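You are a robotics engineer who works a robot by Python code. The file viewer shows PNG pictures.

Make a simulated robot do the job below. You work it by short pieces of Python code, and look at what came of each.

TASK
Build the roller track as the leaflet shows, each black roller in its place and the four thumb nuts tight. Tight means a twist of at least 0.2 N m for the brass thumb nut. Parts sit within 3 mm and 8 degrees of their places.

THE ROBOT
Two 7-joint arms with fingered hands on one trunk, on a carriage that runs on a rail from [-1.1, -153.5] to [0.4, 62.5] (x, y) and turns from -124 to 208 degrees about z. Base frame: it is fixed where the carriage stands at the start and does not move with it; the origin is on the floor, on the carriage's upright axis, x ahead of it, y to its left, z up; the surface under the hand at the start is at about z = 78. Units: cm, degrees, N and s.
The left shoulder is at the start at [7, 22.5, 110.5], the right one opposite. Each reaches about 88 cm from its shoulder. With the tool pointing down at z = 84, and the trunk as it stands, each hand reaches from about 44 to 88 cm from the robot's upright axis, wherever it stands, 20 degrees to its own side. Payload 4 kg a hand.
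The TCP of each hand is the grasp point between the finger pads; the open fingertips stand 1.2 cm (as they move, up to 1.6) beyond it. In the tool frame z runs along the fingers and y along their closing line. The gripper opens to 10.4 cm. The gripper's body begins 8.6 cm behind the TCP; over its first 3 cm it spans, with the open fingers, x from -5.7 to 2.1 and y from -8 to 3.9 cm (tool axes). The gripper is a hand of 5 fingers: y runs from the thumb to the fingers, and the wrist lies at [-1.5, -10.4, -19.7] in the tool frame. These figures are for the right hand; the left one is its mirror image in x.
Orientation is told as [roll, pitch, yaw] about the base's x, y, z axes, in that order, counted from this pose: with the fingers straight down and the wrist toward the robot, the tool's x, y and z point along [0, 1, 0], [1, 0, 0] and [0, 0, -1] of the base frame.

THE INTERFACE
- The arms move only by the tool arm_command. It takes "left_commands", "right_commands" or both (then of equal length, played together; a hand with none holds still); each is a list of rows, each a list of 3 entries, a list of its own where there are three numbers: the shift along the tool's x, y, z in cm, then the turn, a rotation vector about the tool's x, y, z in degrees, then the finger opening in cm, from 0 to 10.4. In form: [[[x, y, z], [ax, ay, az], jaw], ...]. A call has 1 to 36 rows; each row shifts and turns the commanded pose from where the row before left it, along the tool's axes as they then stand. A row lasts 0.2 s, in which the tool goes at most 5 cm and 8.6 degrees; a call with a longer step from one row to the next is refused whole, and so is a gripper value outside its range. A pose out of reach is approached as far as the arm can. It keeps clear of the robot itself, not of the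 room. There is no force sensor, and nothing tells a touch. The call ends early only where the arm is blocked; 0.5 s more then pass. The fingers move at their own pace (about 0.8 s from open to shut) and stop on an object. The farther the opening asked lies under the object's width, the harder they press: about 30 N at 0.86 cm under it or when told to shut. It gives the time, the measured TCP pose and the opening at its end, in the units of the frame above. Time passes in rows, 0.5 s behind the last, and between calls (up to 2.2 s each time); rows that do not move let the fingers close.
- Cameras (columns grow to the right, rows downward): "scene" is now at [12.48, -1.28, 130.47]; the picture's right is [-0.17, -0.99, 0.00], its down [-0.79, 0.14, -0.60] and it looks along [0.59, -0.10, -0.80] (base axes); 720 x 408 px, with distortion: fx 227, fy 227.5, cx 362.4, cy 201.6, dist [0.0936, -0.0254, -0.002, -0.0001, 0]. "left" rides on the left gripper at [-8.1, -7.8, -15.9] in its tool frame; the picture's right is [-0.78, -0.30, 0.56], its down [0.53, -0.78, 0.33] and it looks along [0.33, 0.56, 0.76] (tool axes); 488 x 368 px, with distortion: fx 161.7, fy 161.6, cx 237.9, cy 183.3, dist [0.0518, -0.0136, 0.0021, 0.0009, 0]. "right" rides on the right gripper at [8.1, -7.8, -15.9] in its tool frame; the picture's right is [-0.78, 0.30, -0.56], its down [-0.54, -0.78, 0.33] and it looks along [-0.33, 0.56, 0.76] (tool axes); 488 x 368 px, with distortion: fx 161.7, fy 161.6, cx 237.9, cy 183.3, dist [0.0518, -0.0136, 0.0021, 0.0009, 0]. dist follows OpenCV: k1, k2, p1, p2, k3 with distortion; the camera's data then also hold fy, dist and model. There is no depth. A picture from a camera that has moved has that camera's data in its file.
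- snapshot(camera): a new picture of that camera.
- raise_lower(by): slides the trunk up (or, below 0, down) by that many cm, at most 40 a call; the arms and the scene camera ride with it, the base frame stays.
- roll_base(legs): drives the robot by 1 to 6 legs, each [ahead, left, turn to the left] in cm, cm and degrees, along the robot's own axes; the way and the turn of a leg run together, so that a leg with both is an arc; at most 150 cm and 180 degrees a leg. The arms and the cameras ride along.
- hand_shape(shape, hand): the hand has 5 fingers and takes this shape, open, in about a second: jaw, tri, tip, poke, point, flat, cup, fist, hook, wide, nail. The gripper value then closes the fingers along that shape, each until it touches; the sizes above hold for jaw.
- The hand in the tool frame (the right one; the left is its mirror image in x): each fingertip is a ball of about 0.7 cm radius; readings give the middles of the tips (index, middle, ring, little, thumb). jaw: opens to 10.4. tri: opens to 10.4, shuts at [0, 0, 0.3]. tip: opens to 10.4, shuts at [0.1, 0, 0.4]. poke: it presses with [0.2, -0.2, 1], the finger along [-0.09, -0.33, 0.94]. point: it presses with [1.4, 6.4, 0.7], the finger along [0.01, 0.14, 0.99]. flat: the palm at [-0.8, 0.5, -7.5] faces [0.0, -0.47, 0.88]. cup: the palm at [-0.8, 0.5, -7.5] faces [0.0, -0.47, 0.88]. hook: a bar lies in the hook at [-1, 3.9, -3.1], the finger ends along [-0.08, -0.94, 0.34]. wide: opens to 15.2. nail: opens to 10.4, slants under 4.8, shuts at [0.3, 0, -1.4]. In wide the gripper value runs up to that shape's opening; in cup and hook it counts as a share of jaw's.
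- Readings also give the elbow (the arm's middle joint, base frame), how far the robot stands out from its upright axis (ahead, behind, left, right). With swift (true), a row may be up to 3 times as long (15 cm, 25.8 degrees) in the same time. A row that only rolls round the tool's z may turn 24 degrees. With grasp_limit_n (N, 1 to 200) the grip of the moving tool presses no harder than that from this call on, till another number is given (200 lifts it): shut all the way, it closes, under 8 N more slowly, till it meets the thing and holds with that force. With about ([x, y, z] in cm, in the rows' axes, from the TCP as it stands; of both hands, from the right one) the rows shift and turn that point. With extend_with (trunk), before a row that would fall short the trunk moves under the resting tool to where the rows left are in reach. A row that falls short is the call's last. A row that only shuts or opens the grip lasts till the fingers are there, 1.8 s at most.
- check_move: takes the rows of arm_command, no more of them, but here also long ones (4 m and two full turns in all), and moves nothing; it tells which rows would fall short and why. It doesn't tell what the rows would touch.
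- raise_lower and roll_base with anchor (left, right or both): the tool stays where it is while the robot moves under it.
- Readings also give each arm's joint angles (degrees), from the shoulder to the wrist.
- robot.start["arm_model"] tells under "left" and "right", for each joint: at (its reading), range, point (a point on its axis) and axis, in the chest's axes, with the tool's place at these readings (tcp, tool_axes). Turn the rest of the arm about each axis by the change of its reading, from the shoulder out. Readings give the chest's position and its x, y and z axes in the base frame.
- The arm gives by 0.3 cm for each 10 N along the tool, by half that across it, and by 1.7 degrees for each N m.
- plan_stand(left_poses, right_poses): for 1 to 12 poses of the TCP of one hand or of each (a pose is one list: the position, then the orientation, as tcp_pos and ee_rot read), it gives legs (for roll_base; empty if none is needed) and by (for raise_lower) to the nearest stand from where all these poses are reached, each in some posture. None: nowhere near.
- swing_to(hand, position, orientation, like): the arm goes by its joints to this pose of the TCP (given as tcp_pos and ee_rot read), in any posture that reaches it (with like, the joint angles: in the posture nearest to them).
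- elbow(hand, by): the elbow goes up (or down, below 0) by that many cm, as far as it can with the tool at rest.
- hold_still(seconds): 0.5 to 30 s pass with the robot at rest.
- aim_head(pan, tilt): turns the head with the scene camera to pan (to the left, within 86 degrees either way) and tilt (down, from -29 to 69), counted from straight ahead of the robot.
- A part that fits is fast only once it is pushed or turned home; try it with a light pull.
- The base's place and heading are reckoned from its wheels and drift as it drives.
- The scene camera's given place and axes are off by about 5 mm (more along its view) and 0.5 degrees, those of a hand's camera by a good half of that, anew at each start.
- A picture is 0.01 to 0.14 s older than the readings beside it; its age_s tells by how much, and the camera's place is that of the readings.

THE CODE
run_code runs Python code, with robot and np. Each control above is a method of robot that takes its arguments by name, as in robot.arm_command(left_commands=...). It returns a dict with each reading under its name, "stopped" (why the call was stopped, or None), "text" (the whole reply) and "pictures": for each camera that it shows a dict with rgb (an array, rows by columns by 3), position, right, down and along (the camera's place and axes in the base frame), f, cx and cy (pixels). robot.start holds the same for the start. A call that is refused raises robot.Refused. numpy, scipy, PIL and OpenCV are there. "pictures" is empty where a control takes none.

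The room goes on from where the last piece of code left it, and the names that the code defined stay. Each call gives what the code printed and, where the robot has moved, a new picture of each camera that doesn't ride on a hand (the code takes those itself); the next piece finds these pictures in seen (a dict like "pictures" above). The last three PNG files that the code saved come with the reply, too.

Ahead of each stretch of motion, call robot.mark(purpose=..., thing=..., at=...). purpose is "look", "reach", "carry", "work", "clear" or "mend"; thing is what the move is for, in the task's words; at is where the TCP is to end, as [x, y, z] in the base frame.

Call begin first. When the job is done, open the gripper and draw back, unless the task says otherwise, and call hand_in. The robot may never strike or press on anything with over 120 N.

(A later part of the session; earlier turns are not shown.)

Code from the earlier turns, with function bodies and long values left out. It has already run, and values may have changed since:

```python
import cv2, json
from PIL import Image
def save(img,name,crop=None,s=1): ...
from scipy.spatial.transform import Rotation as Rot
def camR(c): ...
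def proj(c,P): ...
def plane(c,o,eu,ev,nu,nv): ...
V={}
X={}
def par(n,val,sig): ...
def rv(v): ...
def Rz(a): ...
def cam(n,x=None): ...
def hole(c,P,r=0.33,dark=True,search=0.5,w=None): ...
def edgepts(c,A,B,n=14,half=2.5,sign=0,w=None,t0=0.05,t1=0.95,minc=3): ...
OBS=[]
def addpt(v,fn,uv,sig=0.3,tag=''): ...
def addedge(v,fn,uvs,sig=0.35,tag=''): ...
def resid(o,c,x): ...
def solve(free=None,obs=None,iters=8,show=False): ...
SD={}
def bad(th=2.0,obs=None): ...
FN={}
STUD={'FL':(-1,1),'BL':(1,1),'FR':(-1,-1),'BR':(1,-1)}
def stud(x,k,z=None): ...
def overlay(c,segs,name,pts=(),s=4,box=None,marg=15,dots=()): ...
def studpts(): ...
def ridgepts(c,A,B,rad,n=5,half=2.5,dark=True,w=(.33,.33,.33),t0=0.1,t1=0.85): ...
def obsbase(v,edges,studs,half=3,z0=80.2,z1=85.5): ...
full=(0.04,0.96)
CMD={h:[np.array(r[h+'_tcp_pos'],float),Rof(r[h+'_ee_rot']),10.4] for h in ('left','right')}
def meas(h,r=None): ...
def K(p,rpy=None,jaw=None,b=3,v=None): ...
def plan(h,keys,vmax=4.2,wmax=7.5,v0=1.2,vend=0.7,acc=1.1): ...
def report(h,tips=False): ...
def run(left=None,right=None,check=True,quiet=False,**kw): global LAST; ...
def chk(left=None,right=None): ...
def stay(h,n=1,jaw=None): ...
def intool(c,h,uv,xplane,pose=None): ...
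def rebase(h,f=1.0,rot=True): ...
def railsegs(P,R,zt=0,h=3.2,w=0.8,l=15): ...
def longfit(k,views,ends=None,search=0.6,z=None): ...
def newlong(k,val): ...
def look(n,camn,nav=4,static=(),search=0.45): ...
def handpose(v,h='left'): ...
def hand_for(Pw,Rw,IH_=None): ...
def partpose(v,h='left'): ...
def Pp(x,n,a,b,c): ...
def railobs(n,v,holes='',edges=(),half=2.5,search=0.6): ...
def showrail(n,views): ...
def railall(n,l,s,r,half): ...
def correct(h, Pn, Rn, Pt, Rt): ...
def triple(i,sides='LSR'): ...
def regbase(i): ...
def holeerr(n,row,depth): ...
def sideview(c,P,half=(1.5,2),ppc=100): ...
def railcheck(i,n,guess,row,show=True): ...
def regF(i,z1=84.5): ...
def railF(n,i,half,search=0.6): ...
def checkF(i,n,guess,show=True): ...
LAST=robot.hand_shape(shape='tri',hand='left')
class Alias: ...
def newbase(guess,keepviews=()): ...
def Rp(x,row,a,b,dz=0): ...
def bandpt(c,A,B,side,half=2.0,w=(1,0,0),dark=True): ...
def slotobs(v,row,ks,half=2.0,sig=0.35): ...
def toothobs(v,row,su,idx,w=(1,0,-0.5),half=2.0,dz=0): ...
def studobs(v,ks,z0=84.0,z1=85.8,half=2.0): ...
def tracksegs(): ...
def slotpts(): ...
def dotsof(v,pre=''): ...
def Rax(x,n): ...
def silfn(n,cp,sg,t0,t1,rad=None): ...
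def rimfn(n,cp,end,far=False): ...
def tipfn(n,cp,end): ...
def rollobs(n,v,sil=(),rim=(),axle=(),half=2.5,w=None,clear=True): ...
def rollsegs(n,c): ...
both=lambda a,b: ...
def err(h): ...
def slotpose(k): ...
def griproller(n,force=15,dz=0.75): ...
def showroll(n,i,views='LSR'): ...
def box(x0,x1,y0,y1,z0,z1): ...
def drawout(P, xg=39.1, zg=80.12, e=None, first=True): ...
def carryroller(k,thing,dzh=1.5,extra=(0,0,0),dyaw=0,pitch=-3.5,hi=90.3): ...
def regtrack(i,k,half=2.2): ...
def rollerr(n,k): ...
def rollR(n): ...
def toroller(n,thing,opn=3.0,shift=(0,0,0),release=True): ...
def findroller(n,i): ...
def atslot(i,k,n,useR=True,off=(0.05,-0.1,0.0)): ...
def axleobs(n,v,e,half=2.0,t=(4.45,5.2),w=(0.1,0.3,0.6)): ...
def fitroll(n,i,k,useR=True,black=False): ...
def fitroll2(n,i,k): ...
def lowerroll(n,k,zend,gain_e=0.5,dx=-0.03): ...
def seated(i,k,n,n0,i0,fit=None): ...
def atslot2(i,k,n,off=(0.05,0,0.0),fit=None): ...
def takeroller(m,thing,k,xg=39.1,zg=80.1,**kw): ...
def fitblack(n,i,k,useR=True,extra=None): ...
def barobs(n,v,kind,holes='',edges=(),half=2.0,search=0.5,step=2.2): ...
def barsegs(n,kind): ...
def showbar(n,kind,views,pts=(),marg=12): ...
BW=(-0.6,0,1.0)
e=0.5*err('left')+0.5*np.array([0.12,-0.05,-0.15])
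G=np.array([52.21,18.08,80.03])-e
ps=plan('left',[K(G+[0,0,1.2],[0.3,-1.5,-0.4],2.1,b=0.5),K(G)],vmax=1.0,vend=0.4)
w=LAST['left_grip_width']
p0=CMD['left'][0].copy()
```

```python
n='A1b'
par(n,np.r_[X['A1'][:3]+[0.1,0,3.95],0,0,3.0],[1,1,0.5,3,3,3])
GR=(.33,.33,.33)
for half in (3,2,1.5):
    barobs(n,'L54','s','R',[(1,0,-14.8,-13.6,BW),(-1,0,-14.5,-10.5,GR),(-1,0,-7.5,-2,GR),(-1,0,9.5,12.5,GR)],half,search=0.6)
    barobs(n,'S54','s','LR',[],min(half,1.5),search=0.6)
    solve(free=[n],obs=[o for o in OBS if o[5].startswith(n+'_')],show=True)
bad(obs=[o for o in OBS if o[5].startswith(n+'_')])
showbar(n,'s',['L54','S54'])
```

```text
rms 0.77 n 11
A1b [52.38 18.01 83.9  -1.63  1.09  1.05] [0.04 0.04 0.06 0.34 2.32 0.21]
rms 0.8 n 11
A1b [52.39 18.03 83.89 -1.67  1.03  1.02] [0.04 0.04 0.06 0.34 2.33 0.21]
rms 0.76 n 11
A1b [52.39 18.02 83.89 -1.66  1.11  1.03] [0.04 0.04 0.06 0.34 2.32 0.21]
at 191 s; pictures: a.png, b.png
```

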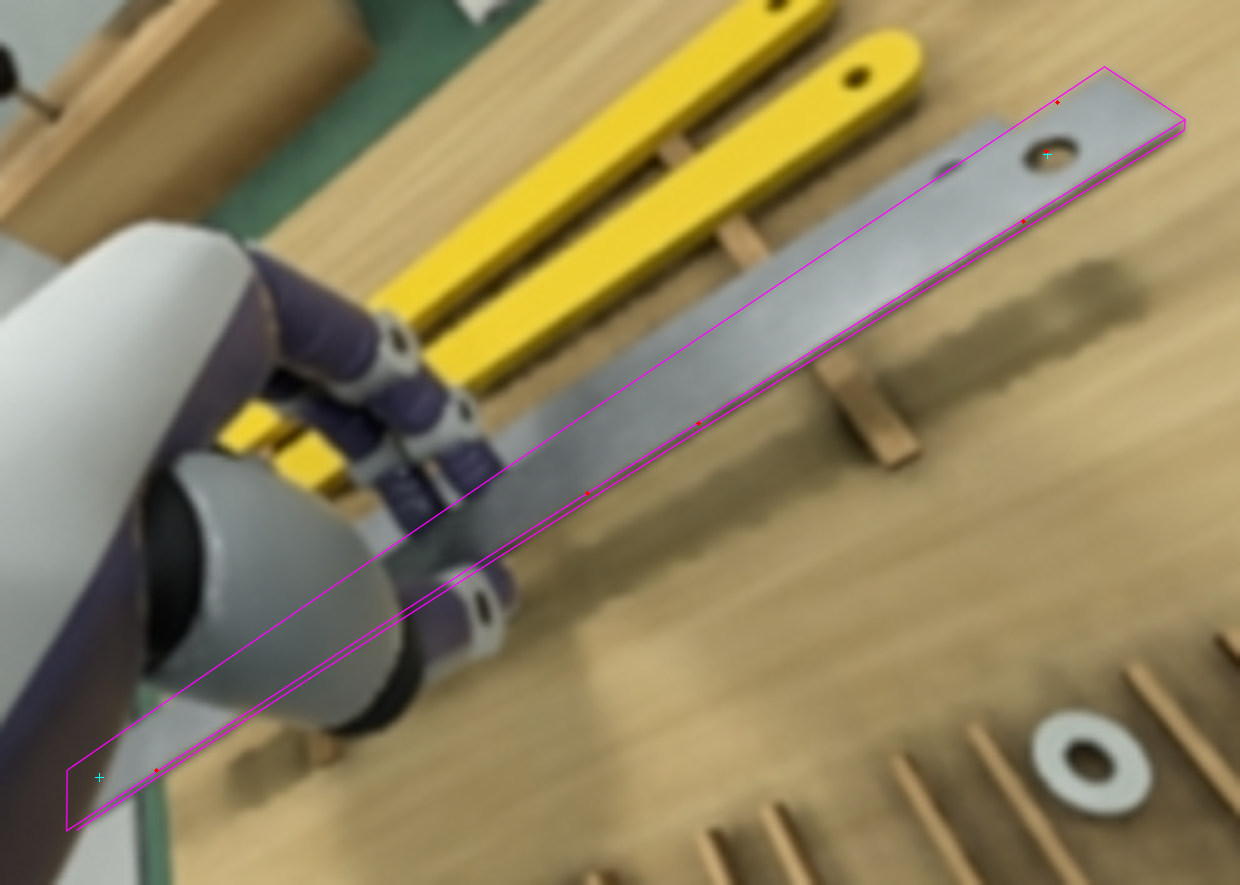

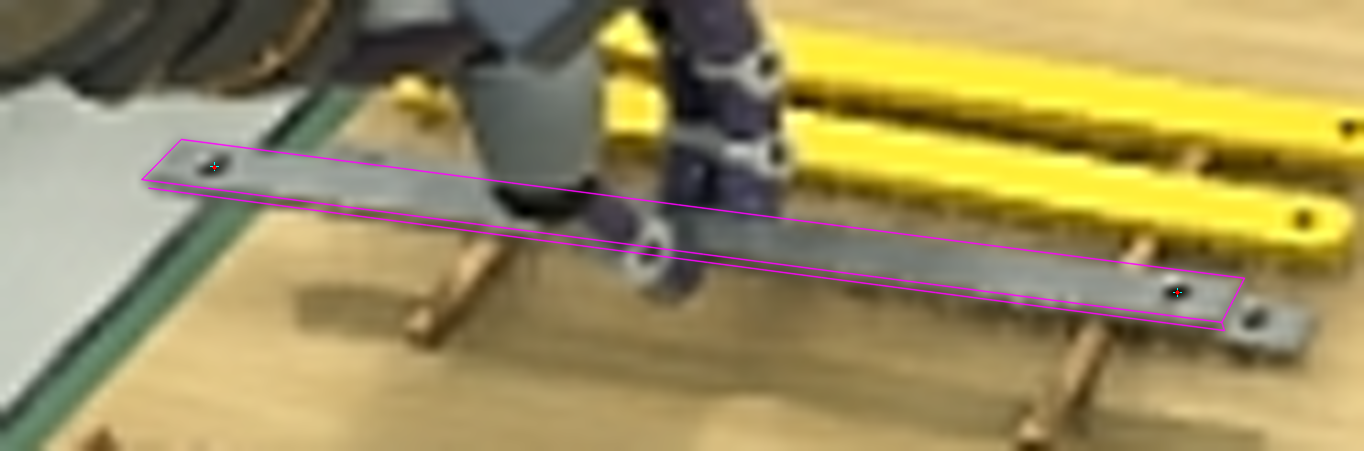

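```python
def inhand(n,v):
    p,R=handpose(v);return R.T@(X[n][:3]-p),R.T@rv(X[n][3:])
IH=inhand('A1b','L54');print(IH[0])
def rowmid(row,z): return (stud(X,row+'L',z)+stud(X,row+'R',z))/2
Pw=rowmid('B',88.7);ph,Rh=hand_for(Pw,Rz(X['base'][2]),IH)
e=np.array([0.1,-0.2,0.0]);ph=ph-e;Rh=rv([0.3,0.1,0.25])@Rh
p0=CMD['left'][0].copy()
ps=plan('left',[K([p0[0]+0.5,p0[1]-1,91.5],b=5),K([ph[0],ph[1],91.8],Rh,b=3),K(ph)],vmax=3.5,v0=0.6,acc=0.7,vend=0.4)
assert 'every row is in reach' in chk(ps)
run(ps);report('left',True)
i=55;triple(i);p,R=meas('left');n='A1c'
par(n,np.r_[p+R@IH[0],Rot.from_matrix(R@IH[1]).as_rotvec(degrees=True)],[.5,.5,.3,3,3,3]);print(X[n])
showbar(n,'s',['L55','S55','R55'],[stud(X,k,87.15) for k in STUD])
```

```text
[ 0.11  0.17 -0.01]
19 rows: every row is in reach
left fingertips at the last pose, as now bent (base frame): [[57.0, -28.6, 88.4], [57.0, -26.8, 88.4], [55.0, -25.4, 95.2], [54.9, -24.2, 95.8], [54.5, -27.7, 88.3]]
left t 194.8 pos [ 55.83 -27.8   88.47] rpy [ 1.7 -2.6 -1.1] w 1.23 | err [ 0.09 -0.18 -0.21] [-0.28 -0.03 -0.2 ] | q [71, 13, -73, 101, 34, -98, 73] chest [-0.06, -24.33, 110.47] 
left t 194.8 pos [ 55.83 -27.8   88.47] rpy [ 1.7 -2.6 -1.1] w 1.23 | err [ 0.09 -0.18 -0.21] [-0.28 -0.03 -0.2 ] | q [71, 13, -73, 101, 34, -98, 73] chest [-0.06, -24.33, 110.47] 
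  tips [[-0.92, 1.24, 0.26], [0.91, 1.23, 0.41], [2.49, -0.51, -6.53], [3.69, -0.66, -6.95], [-0.02, -1.29, 0.23]]
[ 56.   -27.69  88.49   0.02   0.07   0.69]
at 195 s; pictures: scene, a.png, b.png, c.png
```

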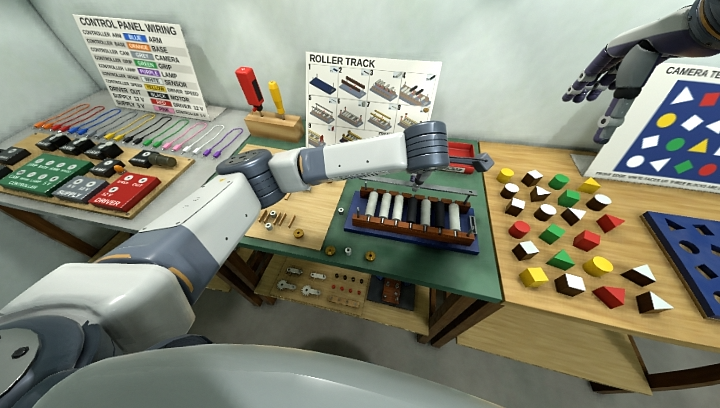

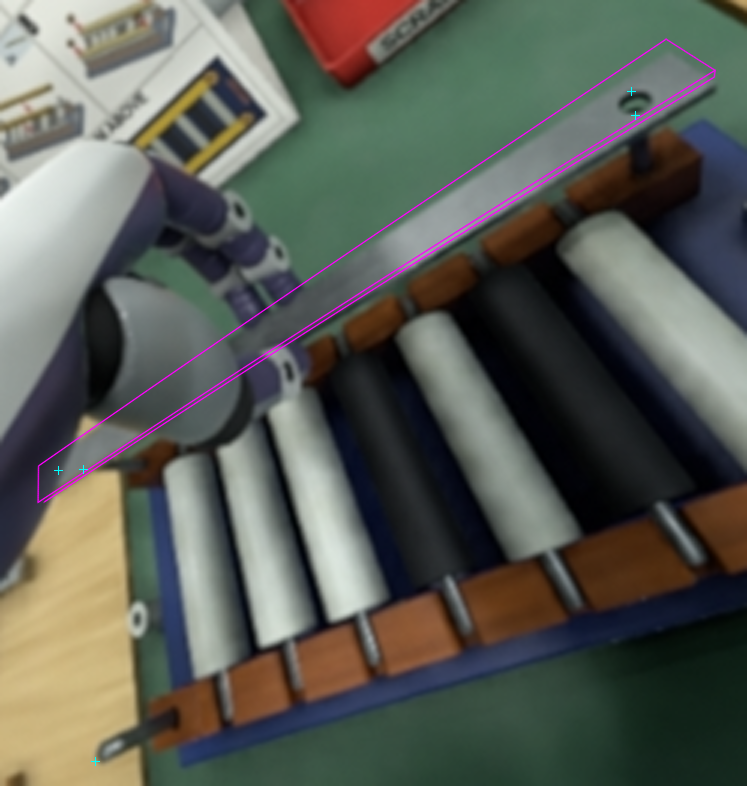

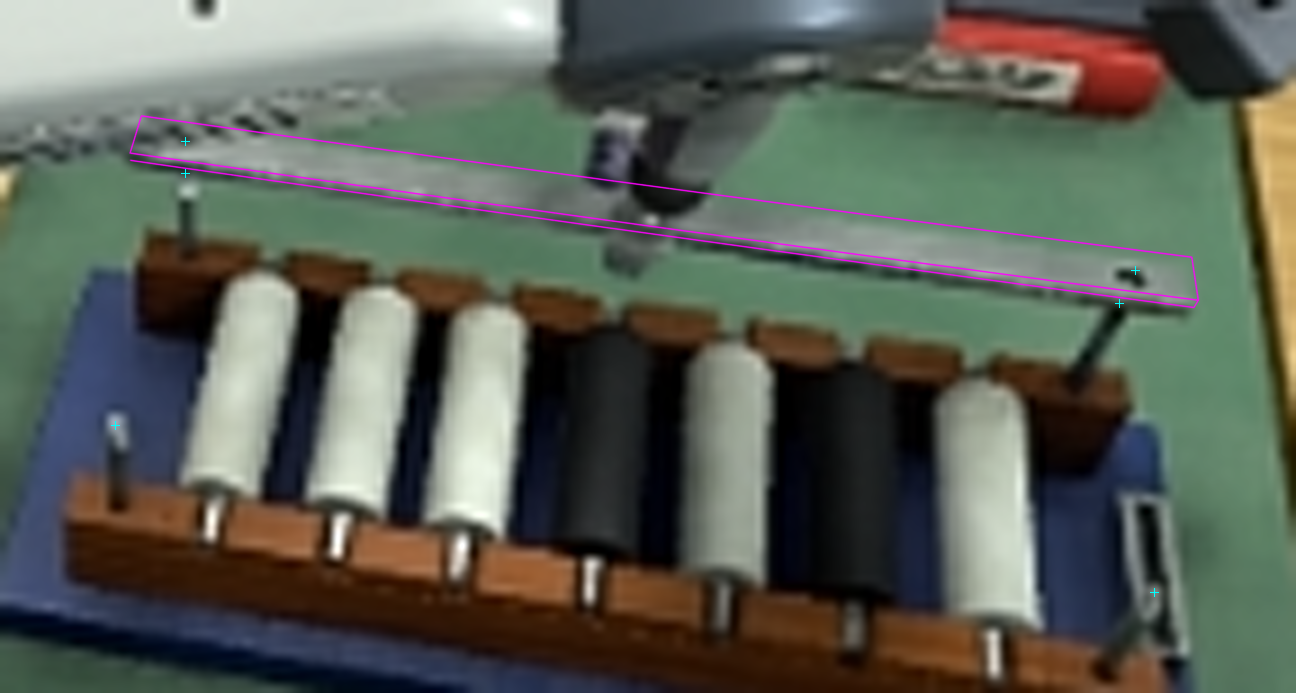

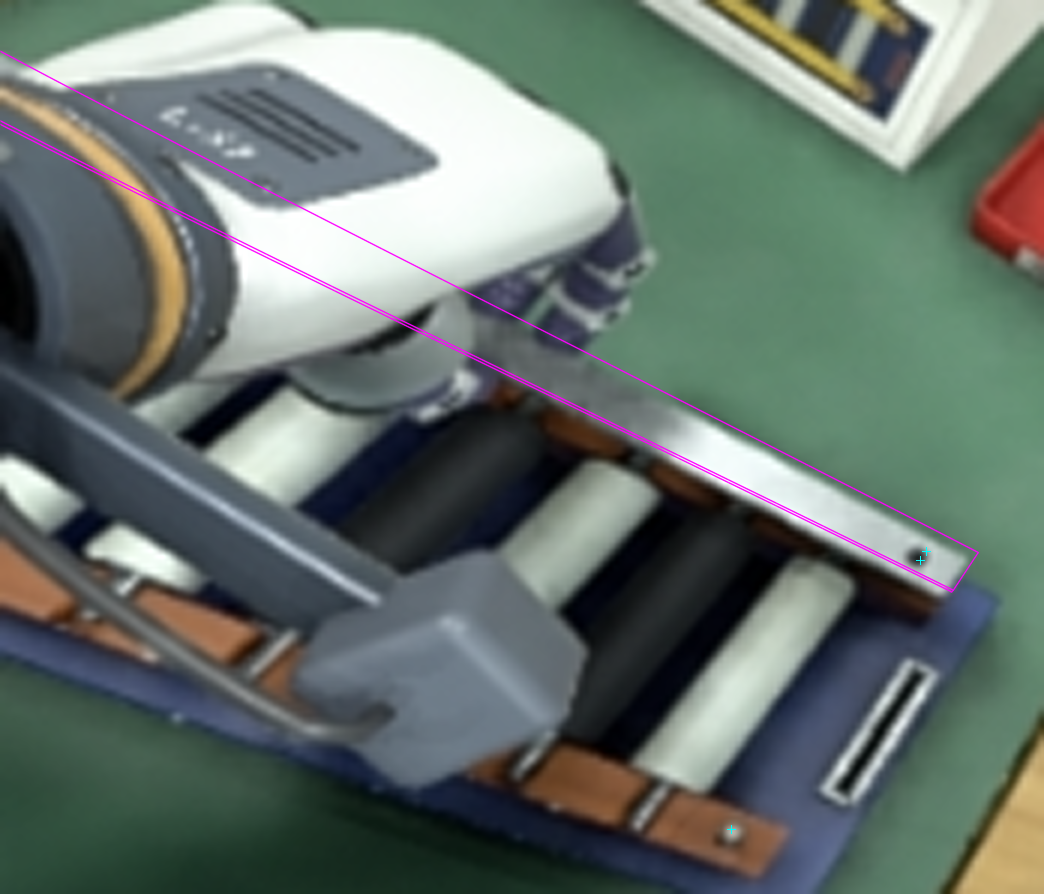

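```python
def regB(i,z0=84.0):
    l,s,r_='L%d'%i,'S%d'%i,'R%d'%i
    obsbase(l,dict(front=(0.05,0.6),left=(0.04,0.5)),[],2)
    studobs(l,['FL'],z0,86.0);studobs(l,['BR'],z0,85.3)
    toothobs(l,-1,1,range(2,7),half=2,w=(1,0,-1));toothobs(l,1,-1,range(0,4),half=2,w=(.5,.5,0))
    obsbase(s,dict(front=full,left=full),[],2);studobs(s,['FL','BL','BR','FR'],z0,85.9)
    toothobs(s,-1,-1,range(1,7),half=2)
    for kk in ('sp3','sp4','n3','n4'): addpt(s,FN[kk],hole(cam(s),FN[kk](X),search=0.4),0.35,kk)
    obsbase(r_,dict(front=(0.6,0.96),right=(0.02,0.25)),[],2);toothobs(r_,-1,1,[0,1],half=2)
    fn=lambda x:stud(x,'FR',87.15);addpt(r_,fn,hole(cam(r_),fn(X),r=0.25,dark=False,search=0.4,w=(0,.3,.7)),0.3,'B_FRtip')
    solve(free=['v_'+v for v in (l,s,r_)],obs=[o for o in OBS if o[0] in (l,s,r_) and (o[5][:2]=='B_' or o[5] in FN)])
    bad(obs=[o for o in OBS if o[0] in (l,s,r_)]);print([X['v_'+v] for v in (l,s,r_)])
regB(55)
X[n][:3]+=[-0.1,0.05,-0.1];X[n][5]=0.2
GW=(1,-1.2,0.6)
def stripB(n,i,half):
    barobs(n,'L%d'%i,'s','',[(1,0,-14.8,-4,GW),(-1,0,-14.8,-13.8,GR),(-1,0,-12,-5,GR),(-1,0,9.5,12,GR)],half)
    barobs(n,'S%d'%i,'s','R',[(1,0,-14.5,-3,GW),(1,0,2.5,9,GW),(-1,1,-12,-2,GW),(-1,1,2,12.5,GW)],min(half,1.6))
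    barobs(n,'R%d'%i,'s','R',[(1,0,-14.5,-4,(1,0,0)),(-1,0,-14.5,-5,GR)],min(half,2))
for half in (3,2,1.5):
    stripB(n,55,half);solve(free=[n],obs=[o for o in OBS if o[5].startswith(n+'_')],show=True)
bad(obs=[o for o in OBS if o[5].startswith(n+'_')]);holeerr(n,'B',0.3)
showbar(n,'s',['L55','S55','R55'],[stud(X,k,87.15) for k in ('BL','BR')])
```

```text
rms 0.76 n 66
L55 B_tooth1_-1_1 [0.9]
L55 B_tooth1_-1_2 [-1.1]
[array([-0.09,  0.01,  0.04,  0.05,  0.04,  0.08]), array([ 0.  ,  0.  ,  0.  ,  0.  , -0.01,  0.03]), array([ 0.02,  0.03, -0.  ,  0.05, -0.02, -0.02])]
rms 1.06 n 36
A1c [ 55.66 -27.53  88.71   1.05   2.14   0.49] [0.06 0.05 0.09 0.5  1.49 0.34]
rms 1.06 n 36
A1c [ 55.69 -27.53  88.68   0.98   2.29   0.36] [0.06 0.05 0.09 0.5  1.49 0.34]
rms 1.06 n 36
A1c [ 55.69 -27.52  88.68   0.98   2.23   0.37] [0.06 0.05 0.09 0.5  1.49 0.34]
S55 A1c_e-11 [1.  0.9 0.8 0.7]
BL hole mouth - tip [-0.26  0.19  1.61]
BR hole mouth - tip [-0.39  0.2   1.15]
at 195 s; pictures: a.png, b.png, c.png
```

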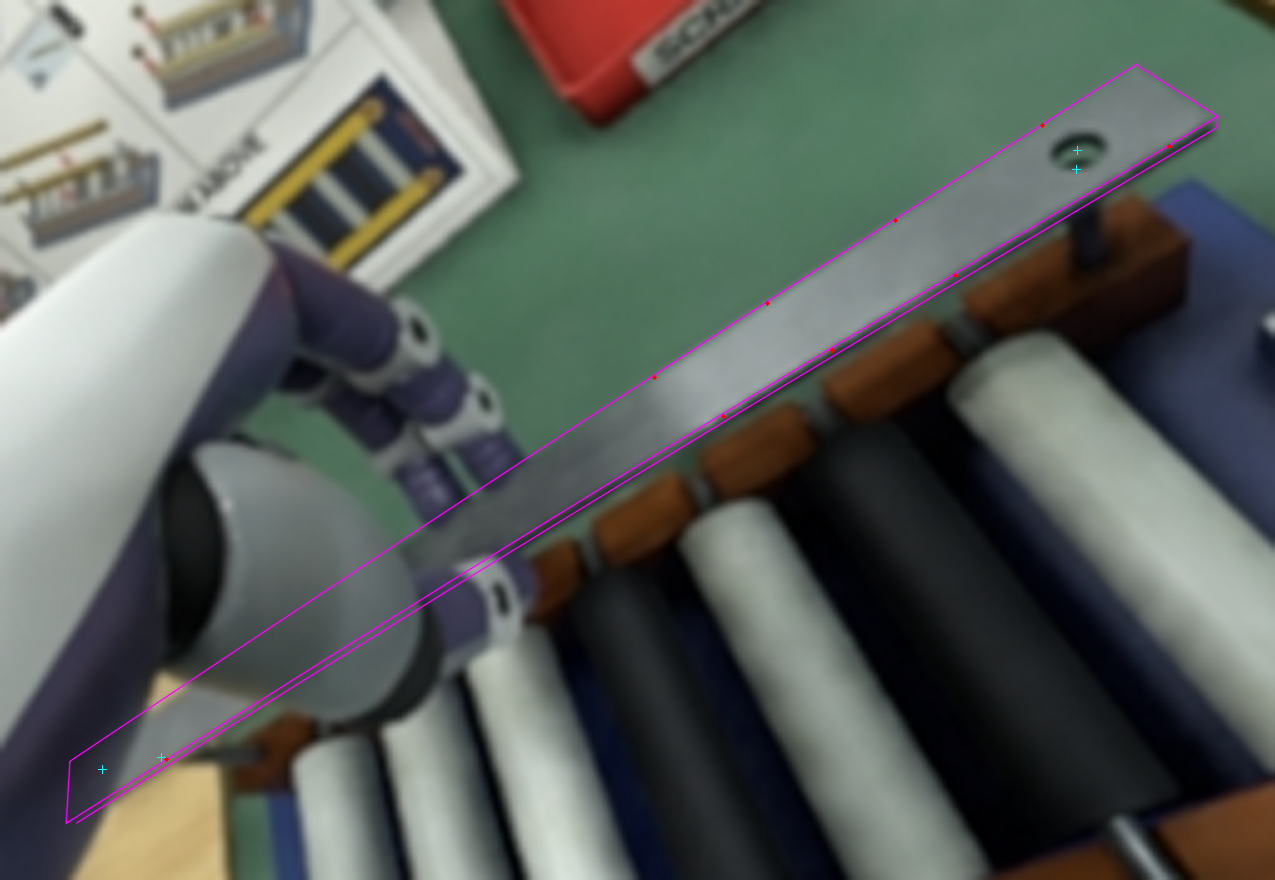

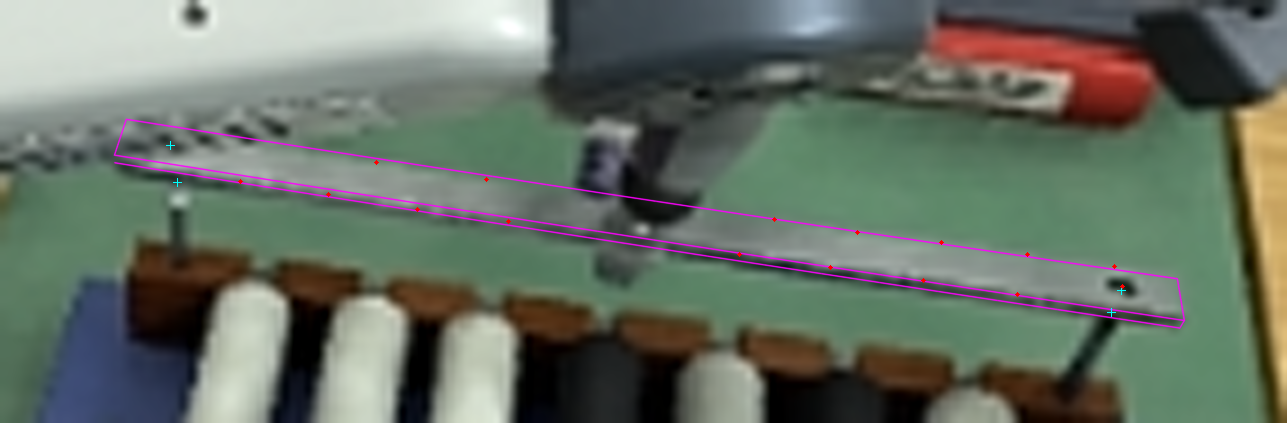

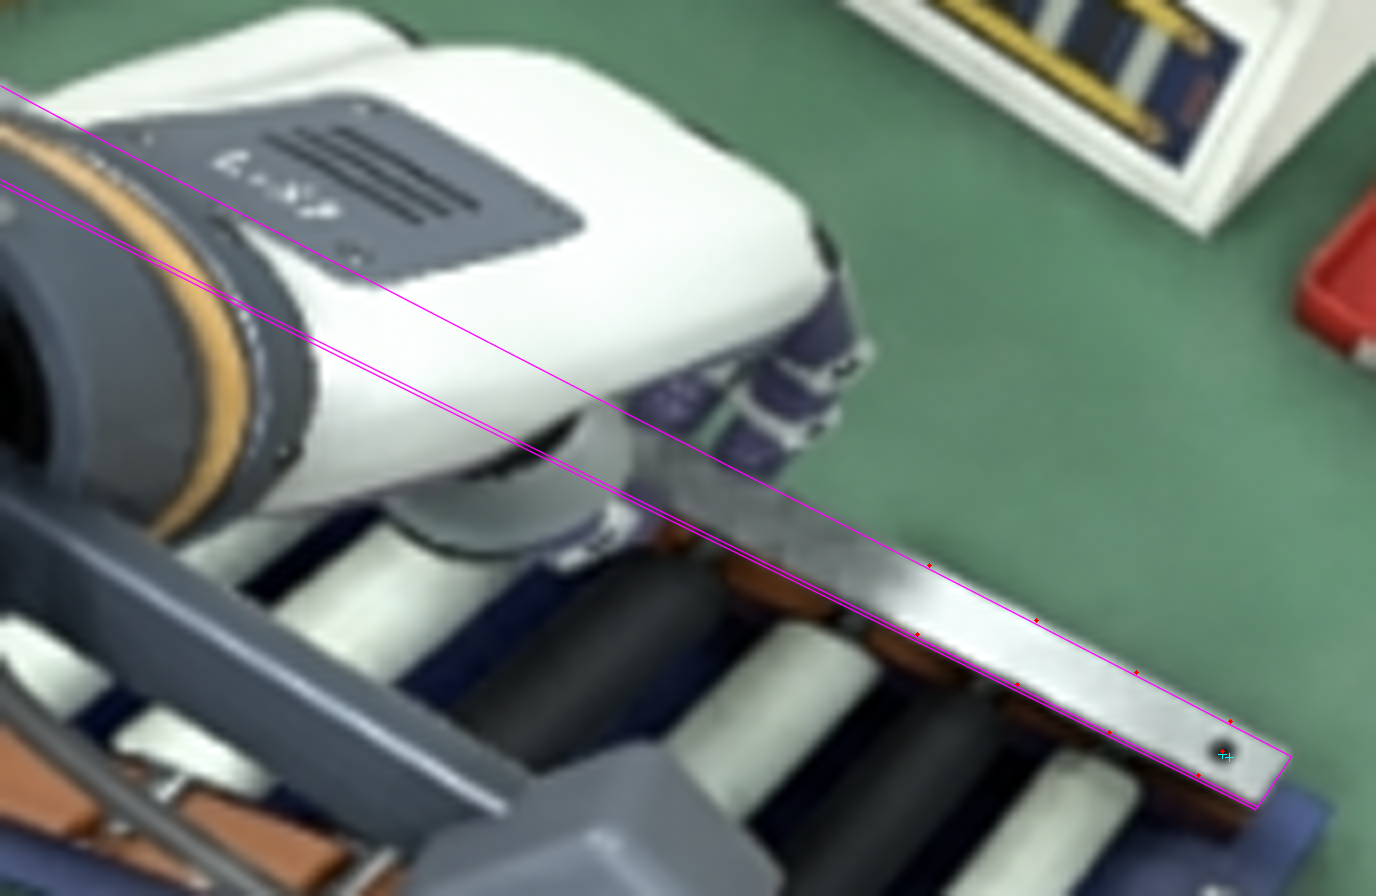

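```python
def rimfit(c,P,Rm=np.eye(3),r=0.36,dr=0.2,ref=None,angs=None,inside=False,show=None,fixr=False):
    # circle edge in a plane: where the colour departs from the face colour (sampled just outside, or just inside for an outer rim)
    P=np.array(P,float);img=c['rgb'].astype(np.float32);angs=np.radians(np.arange(0,360,15) if angs is None else angs)
    cen=np.zeros(2);rr=r
    for it in range(4):
        ss=np.linspace(r-dr,r+dr,41);D=np.c_[np.cos(angs),np.sin(angs)]
        Q=cen+D[:,None,:]*ss[None,:,None];uv=proj(c,P+Q[...,0:1]*Rm[:,0]+Q[...,1:2]*Rm[:,1]).astype(np.float32)
        pr=np.stack([cv2.remap(img[...,k],uv[...,0],uv[...,1],cv2.INTER_CUBIC) for k in range(3)],-1)
        if inside: pr=pr[:,::-1];s2=ss[::-1]
        else: s2=ss
        face=np.median(pr[:,-4:].reshape(-1,3),0) if ref is None else np.array(ref,float)
        d=np.linalg.norm(pr-face,axis=2);pts=[];ww=[]
        for j in range(len(angs)):
            g=-np.gradient(cv2.GaussianBlur(d[j].reshape(1,-1).astype(np.float64),(0,0),2).ravel())
            mx=g[3:-3].max()
            cand=[t for t in range(3,38) if g[t]>=g[t-1] and g[t]>=g[t+1] and g[t]>0.5*mx]
            if not cand: continue
            t=cand[-1];pts.append(cen+D[j]*s2[t]);ww.append(g[t])
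        pts=np.array(pts);ww=np.minimum(np.array(ww)/np.median(ww),1)
        from scipy.optimize import least_squares
        f=lambda q:np.r_[ww*(np.linalg.norm(pts-q[:2],axis=1)-q[2]),(q[2]-r)*(30 if fixr else 0.5)]
        q=least_squares(f,[*cen,rr],loss='soft_l1',f_scale=0.02).x;cen=q[:2];rr=q[2]
    C=P+cen[0]*Rm[:,0]+cen[1]*Rm[:,1]
    if show is not None:
        im=plane(c,P+Rm[:,0]*1.5+Rm[:,1]*1.5,-Rm[:,1]/100,-Rm[:,0]/100,300,300).copy()
        for a in pts: cv2.circle(im,(int(150-a[1]*100),int(150-a[0]*100)),1,(255,0,0),-1)
        cv2.circle(im,(int((150-cen[1]*100)*16),int((150-cen[0]*100)*16)),int(rr*1600),(255,0,255),1,cv2.LINE_AA,4);show.append(im)
    return C,rr,float(np.std(np.linalg.norm(pts-cen,axis=1)))
def rimobs(n,v,e,r=0.36,sig=0.2,show=None,**kw):
    fn=(lambda s:lambda x:Pp(x,n,0,s*x['L'][0]/2,0))(1 if e=='L' else -1);c=cam(v)
    C,rr,sd=rimfit(c,fn(X),rv(X[n][3:]),r,show=show,**kw);addpt(v,fn,proj(c,C),sig,n+'_rim'+e);return rr,sd
def sideobs(n,v,kind,spans,half=1.5):
    c=cam(v)
    for y0,y1 in spans:
        fn=(lambda y0,y1:lambda x:(Pp(x,n,-x[kind+'w'][0],y0,-x[kind+'h'][0]/2),Pp(x,n,-x[kind+'w'][0],y1,-x[kind+'h'][0]/2)))(y0,y1)
        addedge(v,fn,ridgepts(c,*fn(X),0.1,n=max(1,int(abs(y1-y0)/2.2)),half=half,t0=0,t1=1),0.3,n+'_side')
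def stripB(n,i,half,sh=None):
    barobs(n,'L%d'%i,'s','',[(1,0,-14.8,-4,GW),(-1,0,-14.8,-13.8,GR),(-1,0,-12,-5,GR),(-1,0,9.5,12,GR)],half);rimobs(n,'L%d'%i,'R',show=sh)
    barobs(n,'S%d'%i,'s','R',[(1,0,-14.5,-3,GW),(1,0,2.5,9,GW)],min(half,1.6));sideobs(n,'S%d'%i,'s',[(-12.5,-2),(2,13)])
    barobs(n,'R%d'%i,'s','R',[(1,0,-14.5,-4,(1,0,0)),(-1,0,-14.5,-5,GR)],min(half,2))
sh=[]
for half in (2,1.5):
    stripB(n,55,half,sh);solve(free=[n],obs=[o for o in OBS if o[5].startswith(n+'_')],show=True)
bad(1.3,obs=[o for o in OBS if o[5].startswith(n+'_')]);holeerr(n,'B',0.3)
showbar(n,'s',['L55','S55'],[stud(X,k,87.15) for k in ('BL','BR')]);Image.fromarray(np.hstack(sh)).save('c.png')
p,R=handpose('L55');print(R.T@(X[n][:3]-p))
```

```text
rms 0.63 n 39
A1c [ 55.86 -27.53  88.33  -0.37  -0.25  -0.36] [0.06 0.03 0.07 0.42 1.41 0.29]
rms 0.61 n 39
A1c [ 55.84 -27.53  88.35  -0.31  -0.37  -0.26] [0.06 0.03 0.07 0.42 1.42 0.3 ]
S55 A1c_hR [-0.1  0.5]
BL hole mouth - tip [0.05 0.18 0.98]
BR hole mouth - tip [-0.38  0.18  1.12]
[0.23 0.11 0.17]
at 195 s; pictures: a.png, b.png, c.png
```

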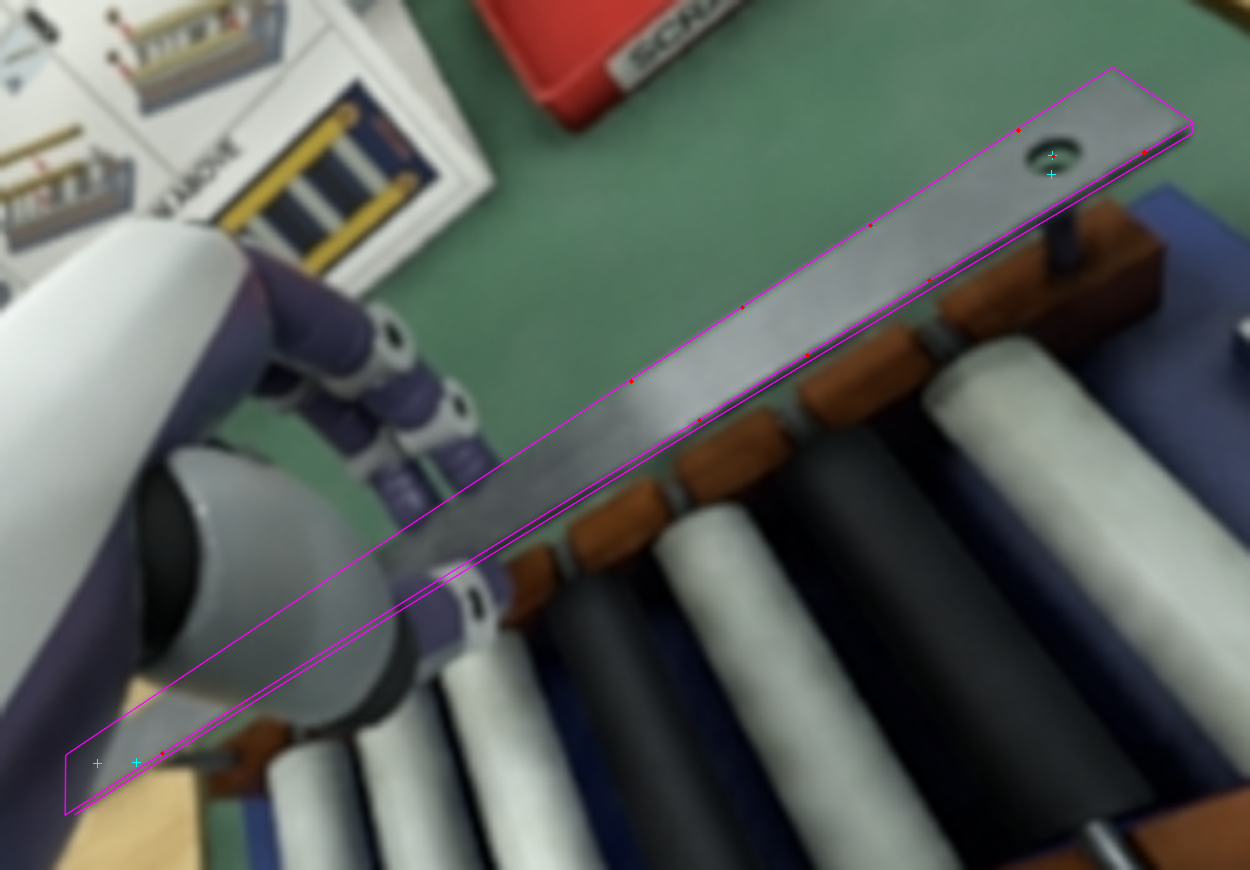

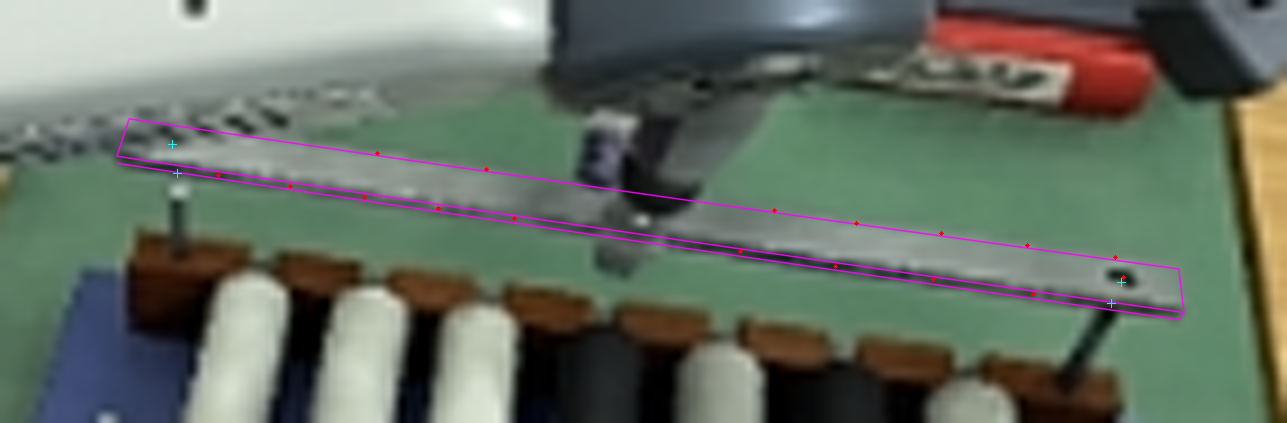

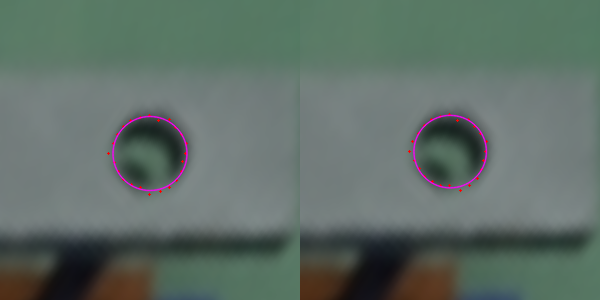

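```python
def barmove(n,row,zL,zR,th,dL=(0,0),dR=(0,0),roll=0.0,vmax=0.4,go=True):
    # bring the lower mouths of both holes to heights zL, zR over the studs
    A=stud(X,row+'L',zL+th)+[*dL,0];B=stud(X,row+'R',zR+th)+[*dR,0]
    ey=(A-B)/np.linalg.norm(A-B);ex=np.cross(ey,[0,0,1.]);ex/=np.linalg.norm(ex);Rt=np.c_[ex,ey,np.cross(ex,ey)]
    q=X[n];Rn=rv(q[3:]);Rt=Rt@rv([0,Rot.from_matrix(Rt.T@Rn).as_rotvec(degrees=True)[1]*(1-roll),0])
    pc,Rc=correct('left',q[:3],Rn,(A+B)/2,Rt)
    print('move',pc-CMD['left'][0],Rot.from_matrix(Rc@CMD['left'][1].T).as_rotvec(degrees=True))
    if go: run(plan('left',[K(pc,Rc)],vmax=vmax,wmax=1.0,v0=0.3,vend=0.3));report('left',True)
    return pc,Rc
def refit(n0,i0,n,i,reg,fit,row,th,kind='s',views='LSR'):
    triple(i);reg(i);p,R=handpose('L%d'%i);ih=inhand(n0,'L%d'%i0)
    par(n,np.r_[p+R@ih[0],Rot.from_matrix(R@ih[1]).as_rotvec(degrees=True)],[.3,.3,.2,2,2,2]);print('predicted');holeerr(n,row,th)
    for half in (2.2,1.5):
        fit(n,i,half);solve(free=[n],obs=[o for o in OBS if o[5].startswith(n+'_')])
    print(X[n],SD[n]);bad(1.5,obs=[o for o in OBS if o[5].startswith(n+'_')]);holeerr(n,row,th);print('in hand',inhand(n,'L%d'%i)[0])
    showbar(n,kind,[s+str(i) for s in views],[stud(X,row+k,87.15) for k in 'LR'])
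X[n][:]=0.8*X[n]+0.2*np.array([55.69,-27.52,88.68,0.98,0,0.37])
barmove(n,'B',87.85,87.35,0.3)
refit('A1c',55,'A1d',56,regB,stripB,'B',0.3)
```

```text
move [ 0.2  -0.19 -0.52] [ 1.11 -0.    0.78]
left t 195.6 pos [ 55.99 -27.65  88.13] rpy [ 2.8 -2.4 -0.6] w 1.23 | err [ 0.05  0.16 -0.02] [-0.29  0.16 -0.42] | q [71, 12, -74, 100, 33, -98, 73] chest [-0.07, -24.31, 110.47] 
left t 195.6 pos [ 55.99 -27.65  88.13] rpy [ 2.8 -2.4 -0.6] w 1.23 | err [ 0.05  0.16 -0.02] [-0.29  0.16 -0.42] | q [71, 12, -74, 100, 33, -98, 73] chest [-0.07, -24.31, 110.47] 
  tips [[-0.92, 1.24, 0.26], [0.91, 1.23, 0.41], [2.49, -0.51, -6.53], [3.69, -0.66, -6.95], [-0.02, -1.29, 0.23]]
rms 0.9 n 74
L56 B_BR [-1.1]
L56 B_tooth1_-1_2 [-1.]
[array([-0.  , -0.03,  0.09,  0.07,  0.03, -0.04]), array([ 0.01,  0.  , -0.  , -0.  , -0.01,  0.03]), array([ 0.03,  0.03, -0.  ,  0.04, -0.03, -0.01])]
predicted
BL hole mouth - tip [0.15 0.29 1.09]
BR hole mouth - tip [-0.01  0.3   0.58]
rms 1.05 n 39
rms 1.06 n 39
[ 56.11 -27.77  87.97   0.58  -0.38   0.05] [0.05 0.03 0.07 0.44 1.26 0.3 ]
S56 A1d_hR [0.9 0.5]
R56 A1d_hR [0.9 1.1]
BL hole mouth - tip [ 0.24 -0.06  0.81]
BR hole mouth - tip [-0.03 -0.06  0.53]
in hand [-0.12  0.11  0.25]
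at 196 s; pictures: scene, a.png, b.png, c.png
```

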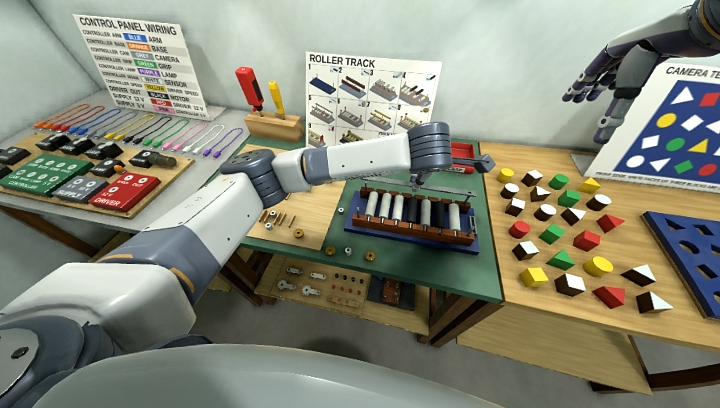

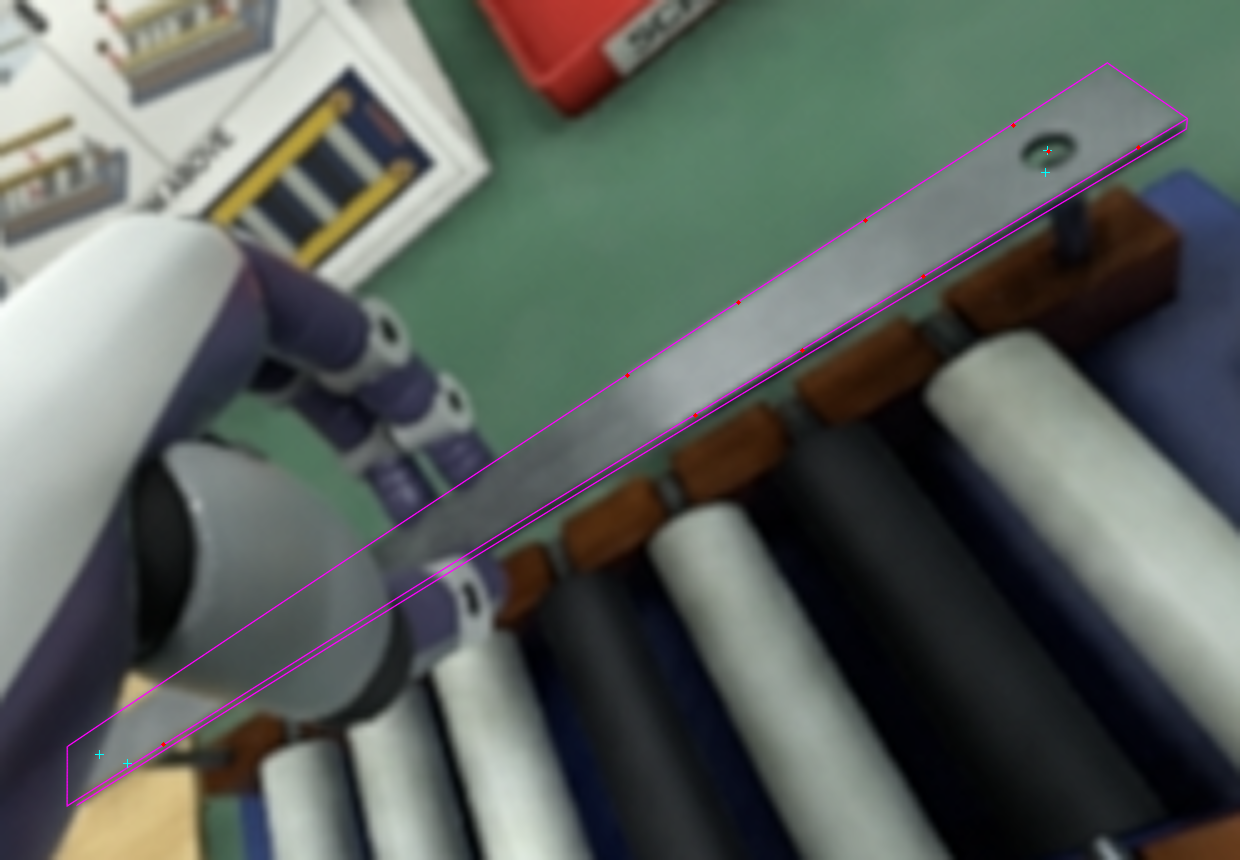

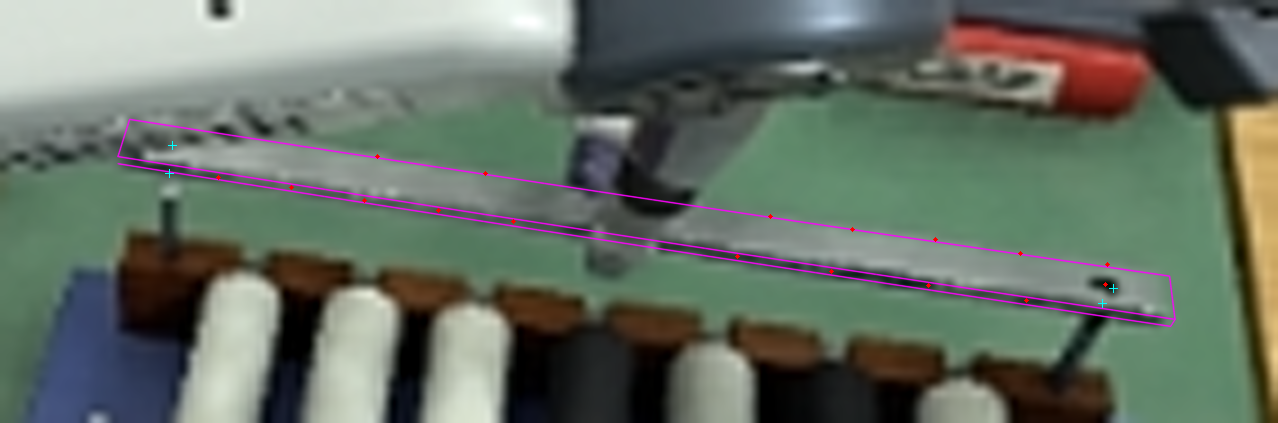

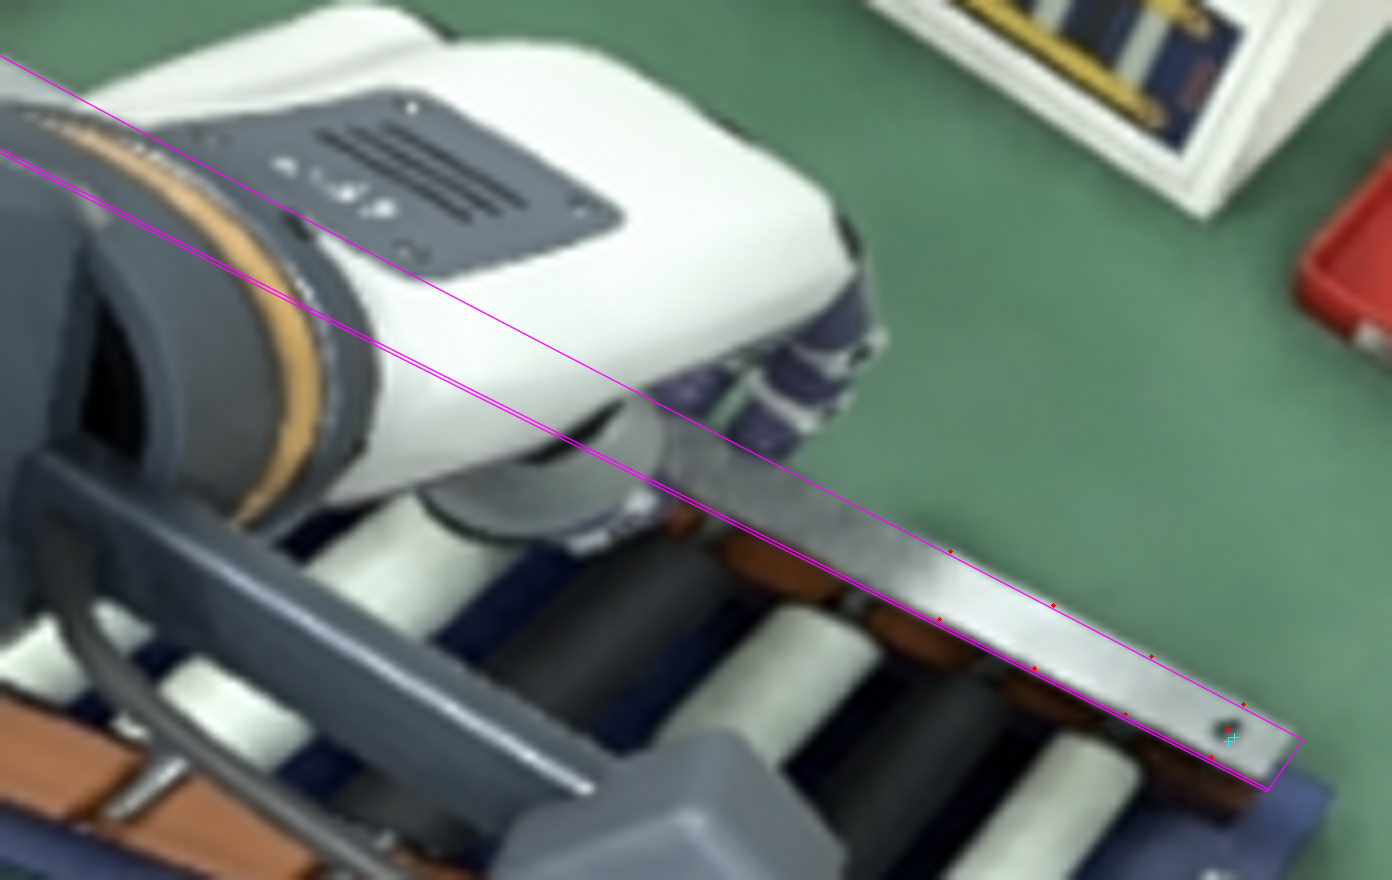

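```python
for v in ['L45','L46','L47','L48','L50','L51','L52','L53','L54','L55','L56']:
    p,R=V[v]['hand'];c=V[v]['c'];print(v,R.T@(np.array(c['position'])-p),Rot.from_matrix(R.T@camR(c).T).as_rotvec(degrees=True),X['v_'+v])
s=robot.snapshot(camera='left');print(s['text'][:1500]);print([k for k in s])
for o in OBS:
    if o[0]=='L56' and o[5][:2]=='B_': print(o[5],np.round(resid(o,cam(o[0]),X),2))
overlay(cam('L56'),tracksegs()+[(stud(X,k,83.5),stud(X,k,87.15)) for k in STUD],'a.png',[],None,dots=dotsof('L56','B_'));
```

```text
L45 [ -7.91  -7.88 -15.86] [ -38.51  -38.43 -143.63] [0. 0. 0. 0. 0. 0.]
L46 [ -8.08  -7.79 -15.92] [ -38.79  -38.41 -143.59] [-0.04  0.04 -0.03  0.02  0.03  0.02]
L47 [ -8.17  -8.01 -15.72] [ -38.78  -38.38 -143.64] [ 0.02 -0.07  0.04 -0.04 -0.03 -0.01]
L48 [ -8.2   -7.75 -16.01] [ -38.59  -38.34 -143.64] [ 0.04  0.05 -0.02  0.02 -0.01  0.01]
L50 [ -8.04  -7.91 -15.88] [ -38.56  -38.28 -143.65] [-0.03 -0.    0.   -0.    0.01  0.01]
L51 [ -7.96  -7.75 -15.96] [ -38.47  -38.47 -143.68] [-0.06 -0.   -0.05 -0.    0.05  0.01]
L52 [ -8.08  -7.74 -15.94] [ -38.62  -38.41 -143.78] [-0.07 -0.   -0.05 -0.    0.05  0.01]
L53 [ -8.21  -7.69 -15.84] [ -38.79  -38.43 -143.46] [0. 0. 0. 0. 0. 0.]
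L54 [ -8.13  -7.63 -15.97] [ -38.83  -38.46 -143.67] [0. 0. 0. 0. 0. 0.]
L55 [ -7.89  -7.74 -15.87] [ -38.49  -38.67 -143.72] [-0.09  0.01  0.04  0.05  0.04  0.08]
L56 [ -8.25  -7.77 -15.91] [ -38.56  -38.59 -143.72] [-0.   -0.03  0.09  0.07  0.03 -0.04]
taken
['stopped', 'text', 'taken', 'pictures']
B_front [-0.07 -0.22  0.34 -0.31 -0.4  -0.35 -0.37  1.06]
B_left [ 0.87 -0.13  0.25  0.28]
B_FL [-0.12 -0.28]
B_BR [-1.13]
B_tooth-1_1_2 [-0.71]
B_tooth-1_1_3 [-0.24]
B_tooth-1_1_4 [0.04]
B_tooth-1_1_5 [0.02]
B_tooth-1_1_6 [0.08]
B_tooth1_-1_0 [-0.15]
B_tooth1_-1_1 [0.68]
B_tooth1_-1_2 [-0.97]
B_tooth1_-1_3 [0.65]
at 196 s; pictures: a.png
```

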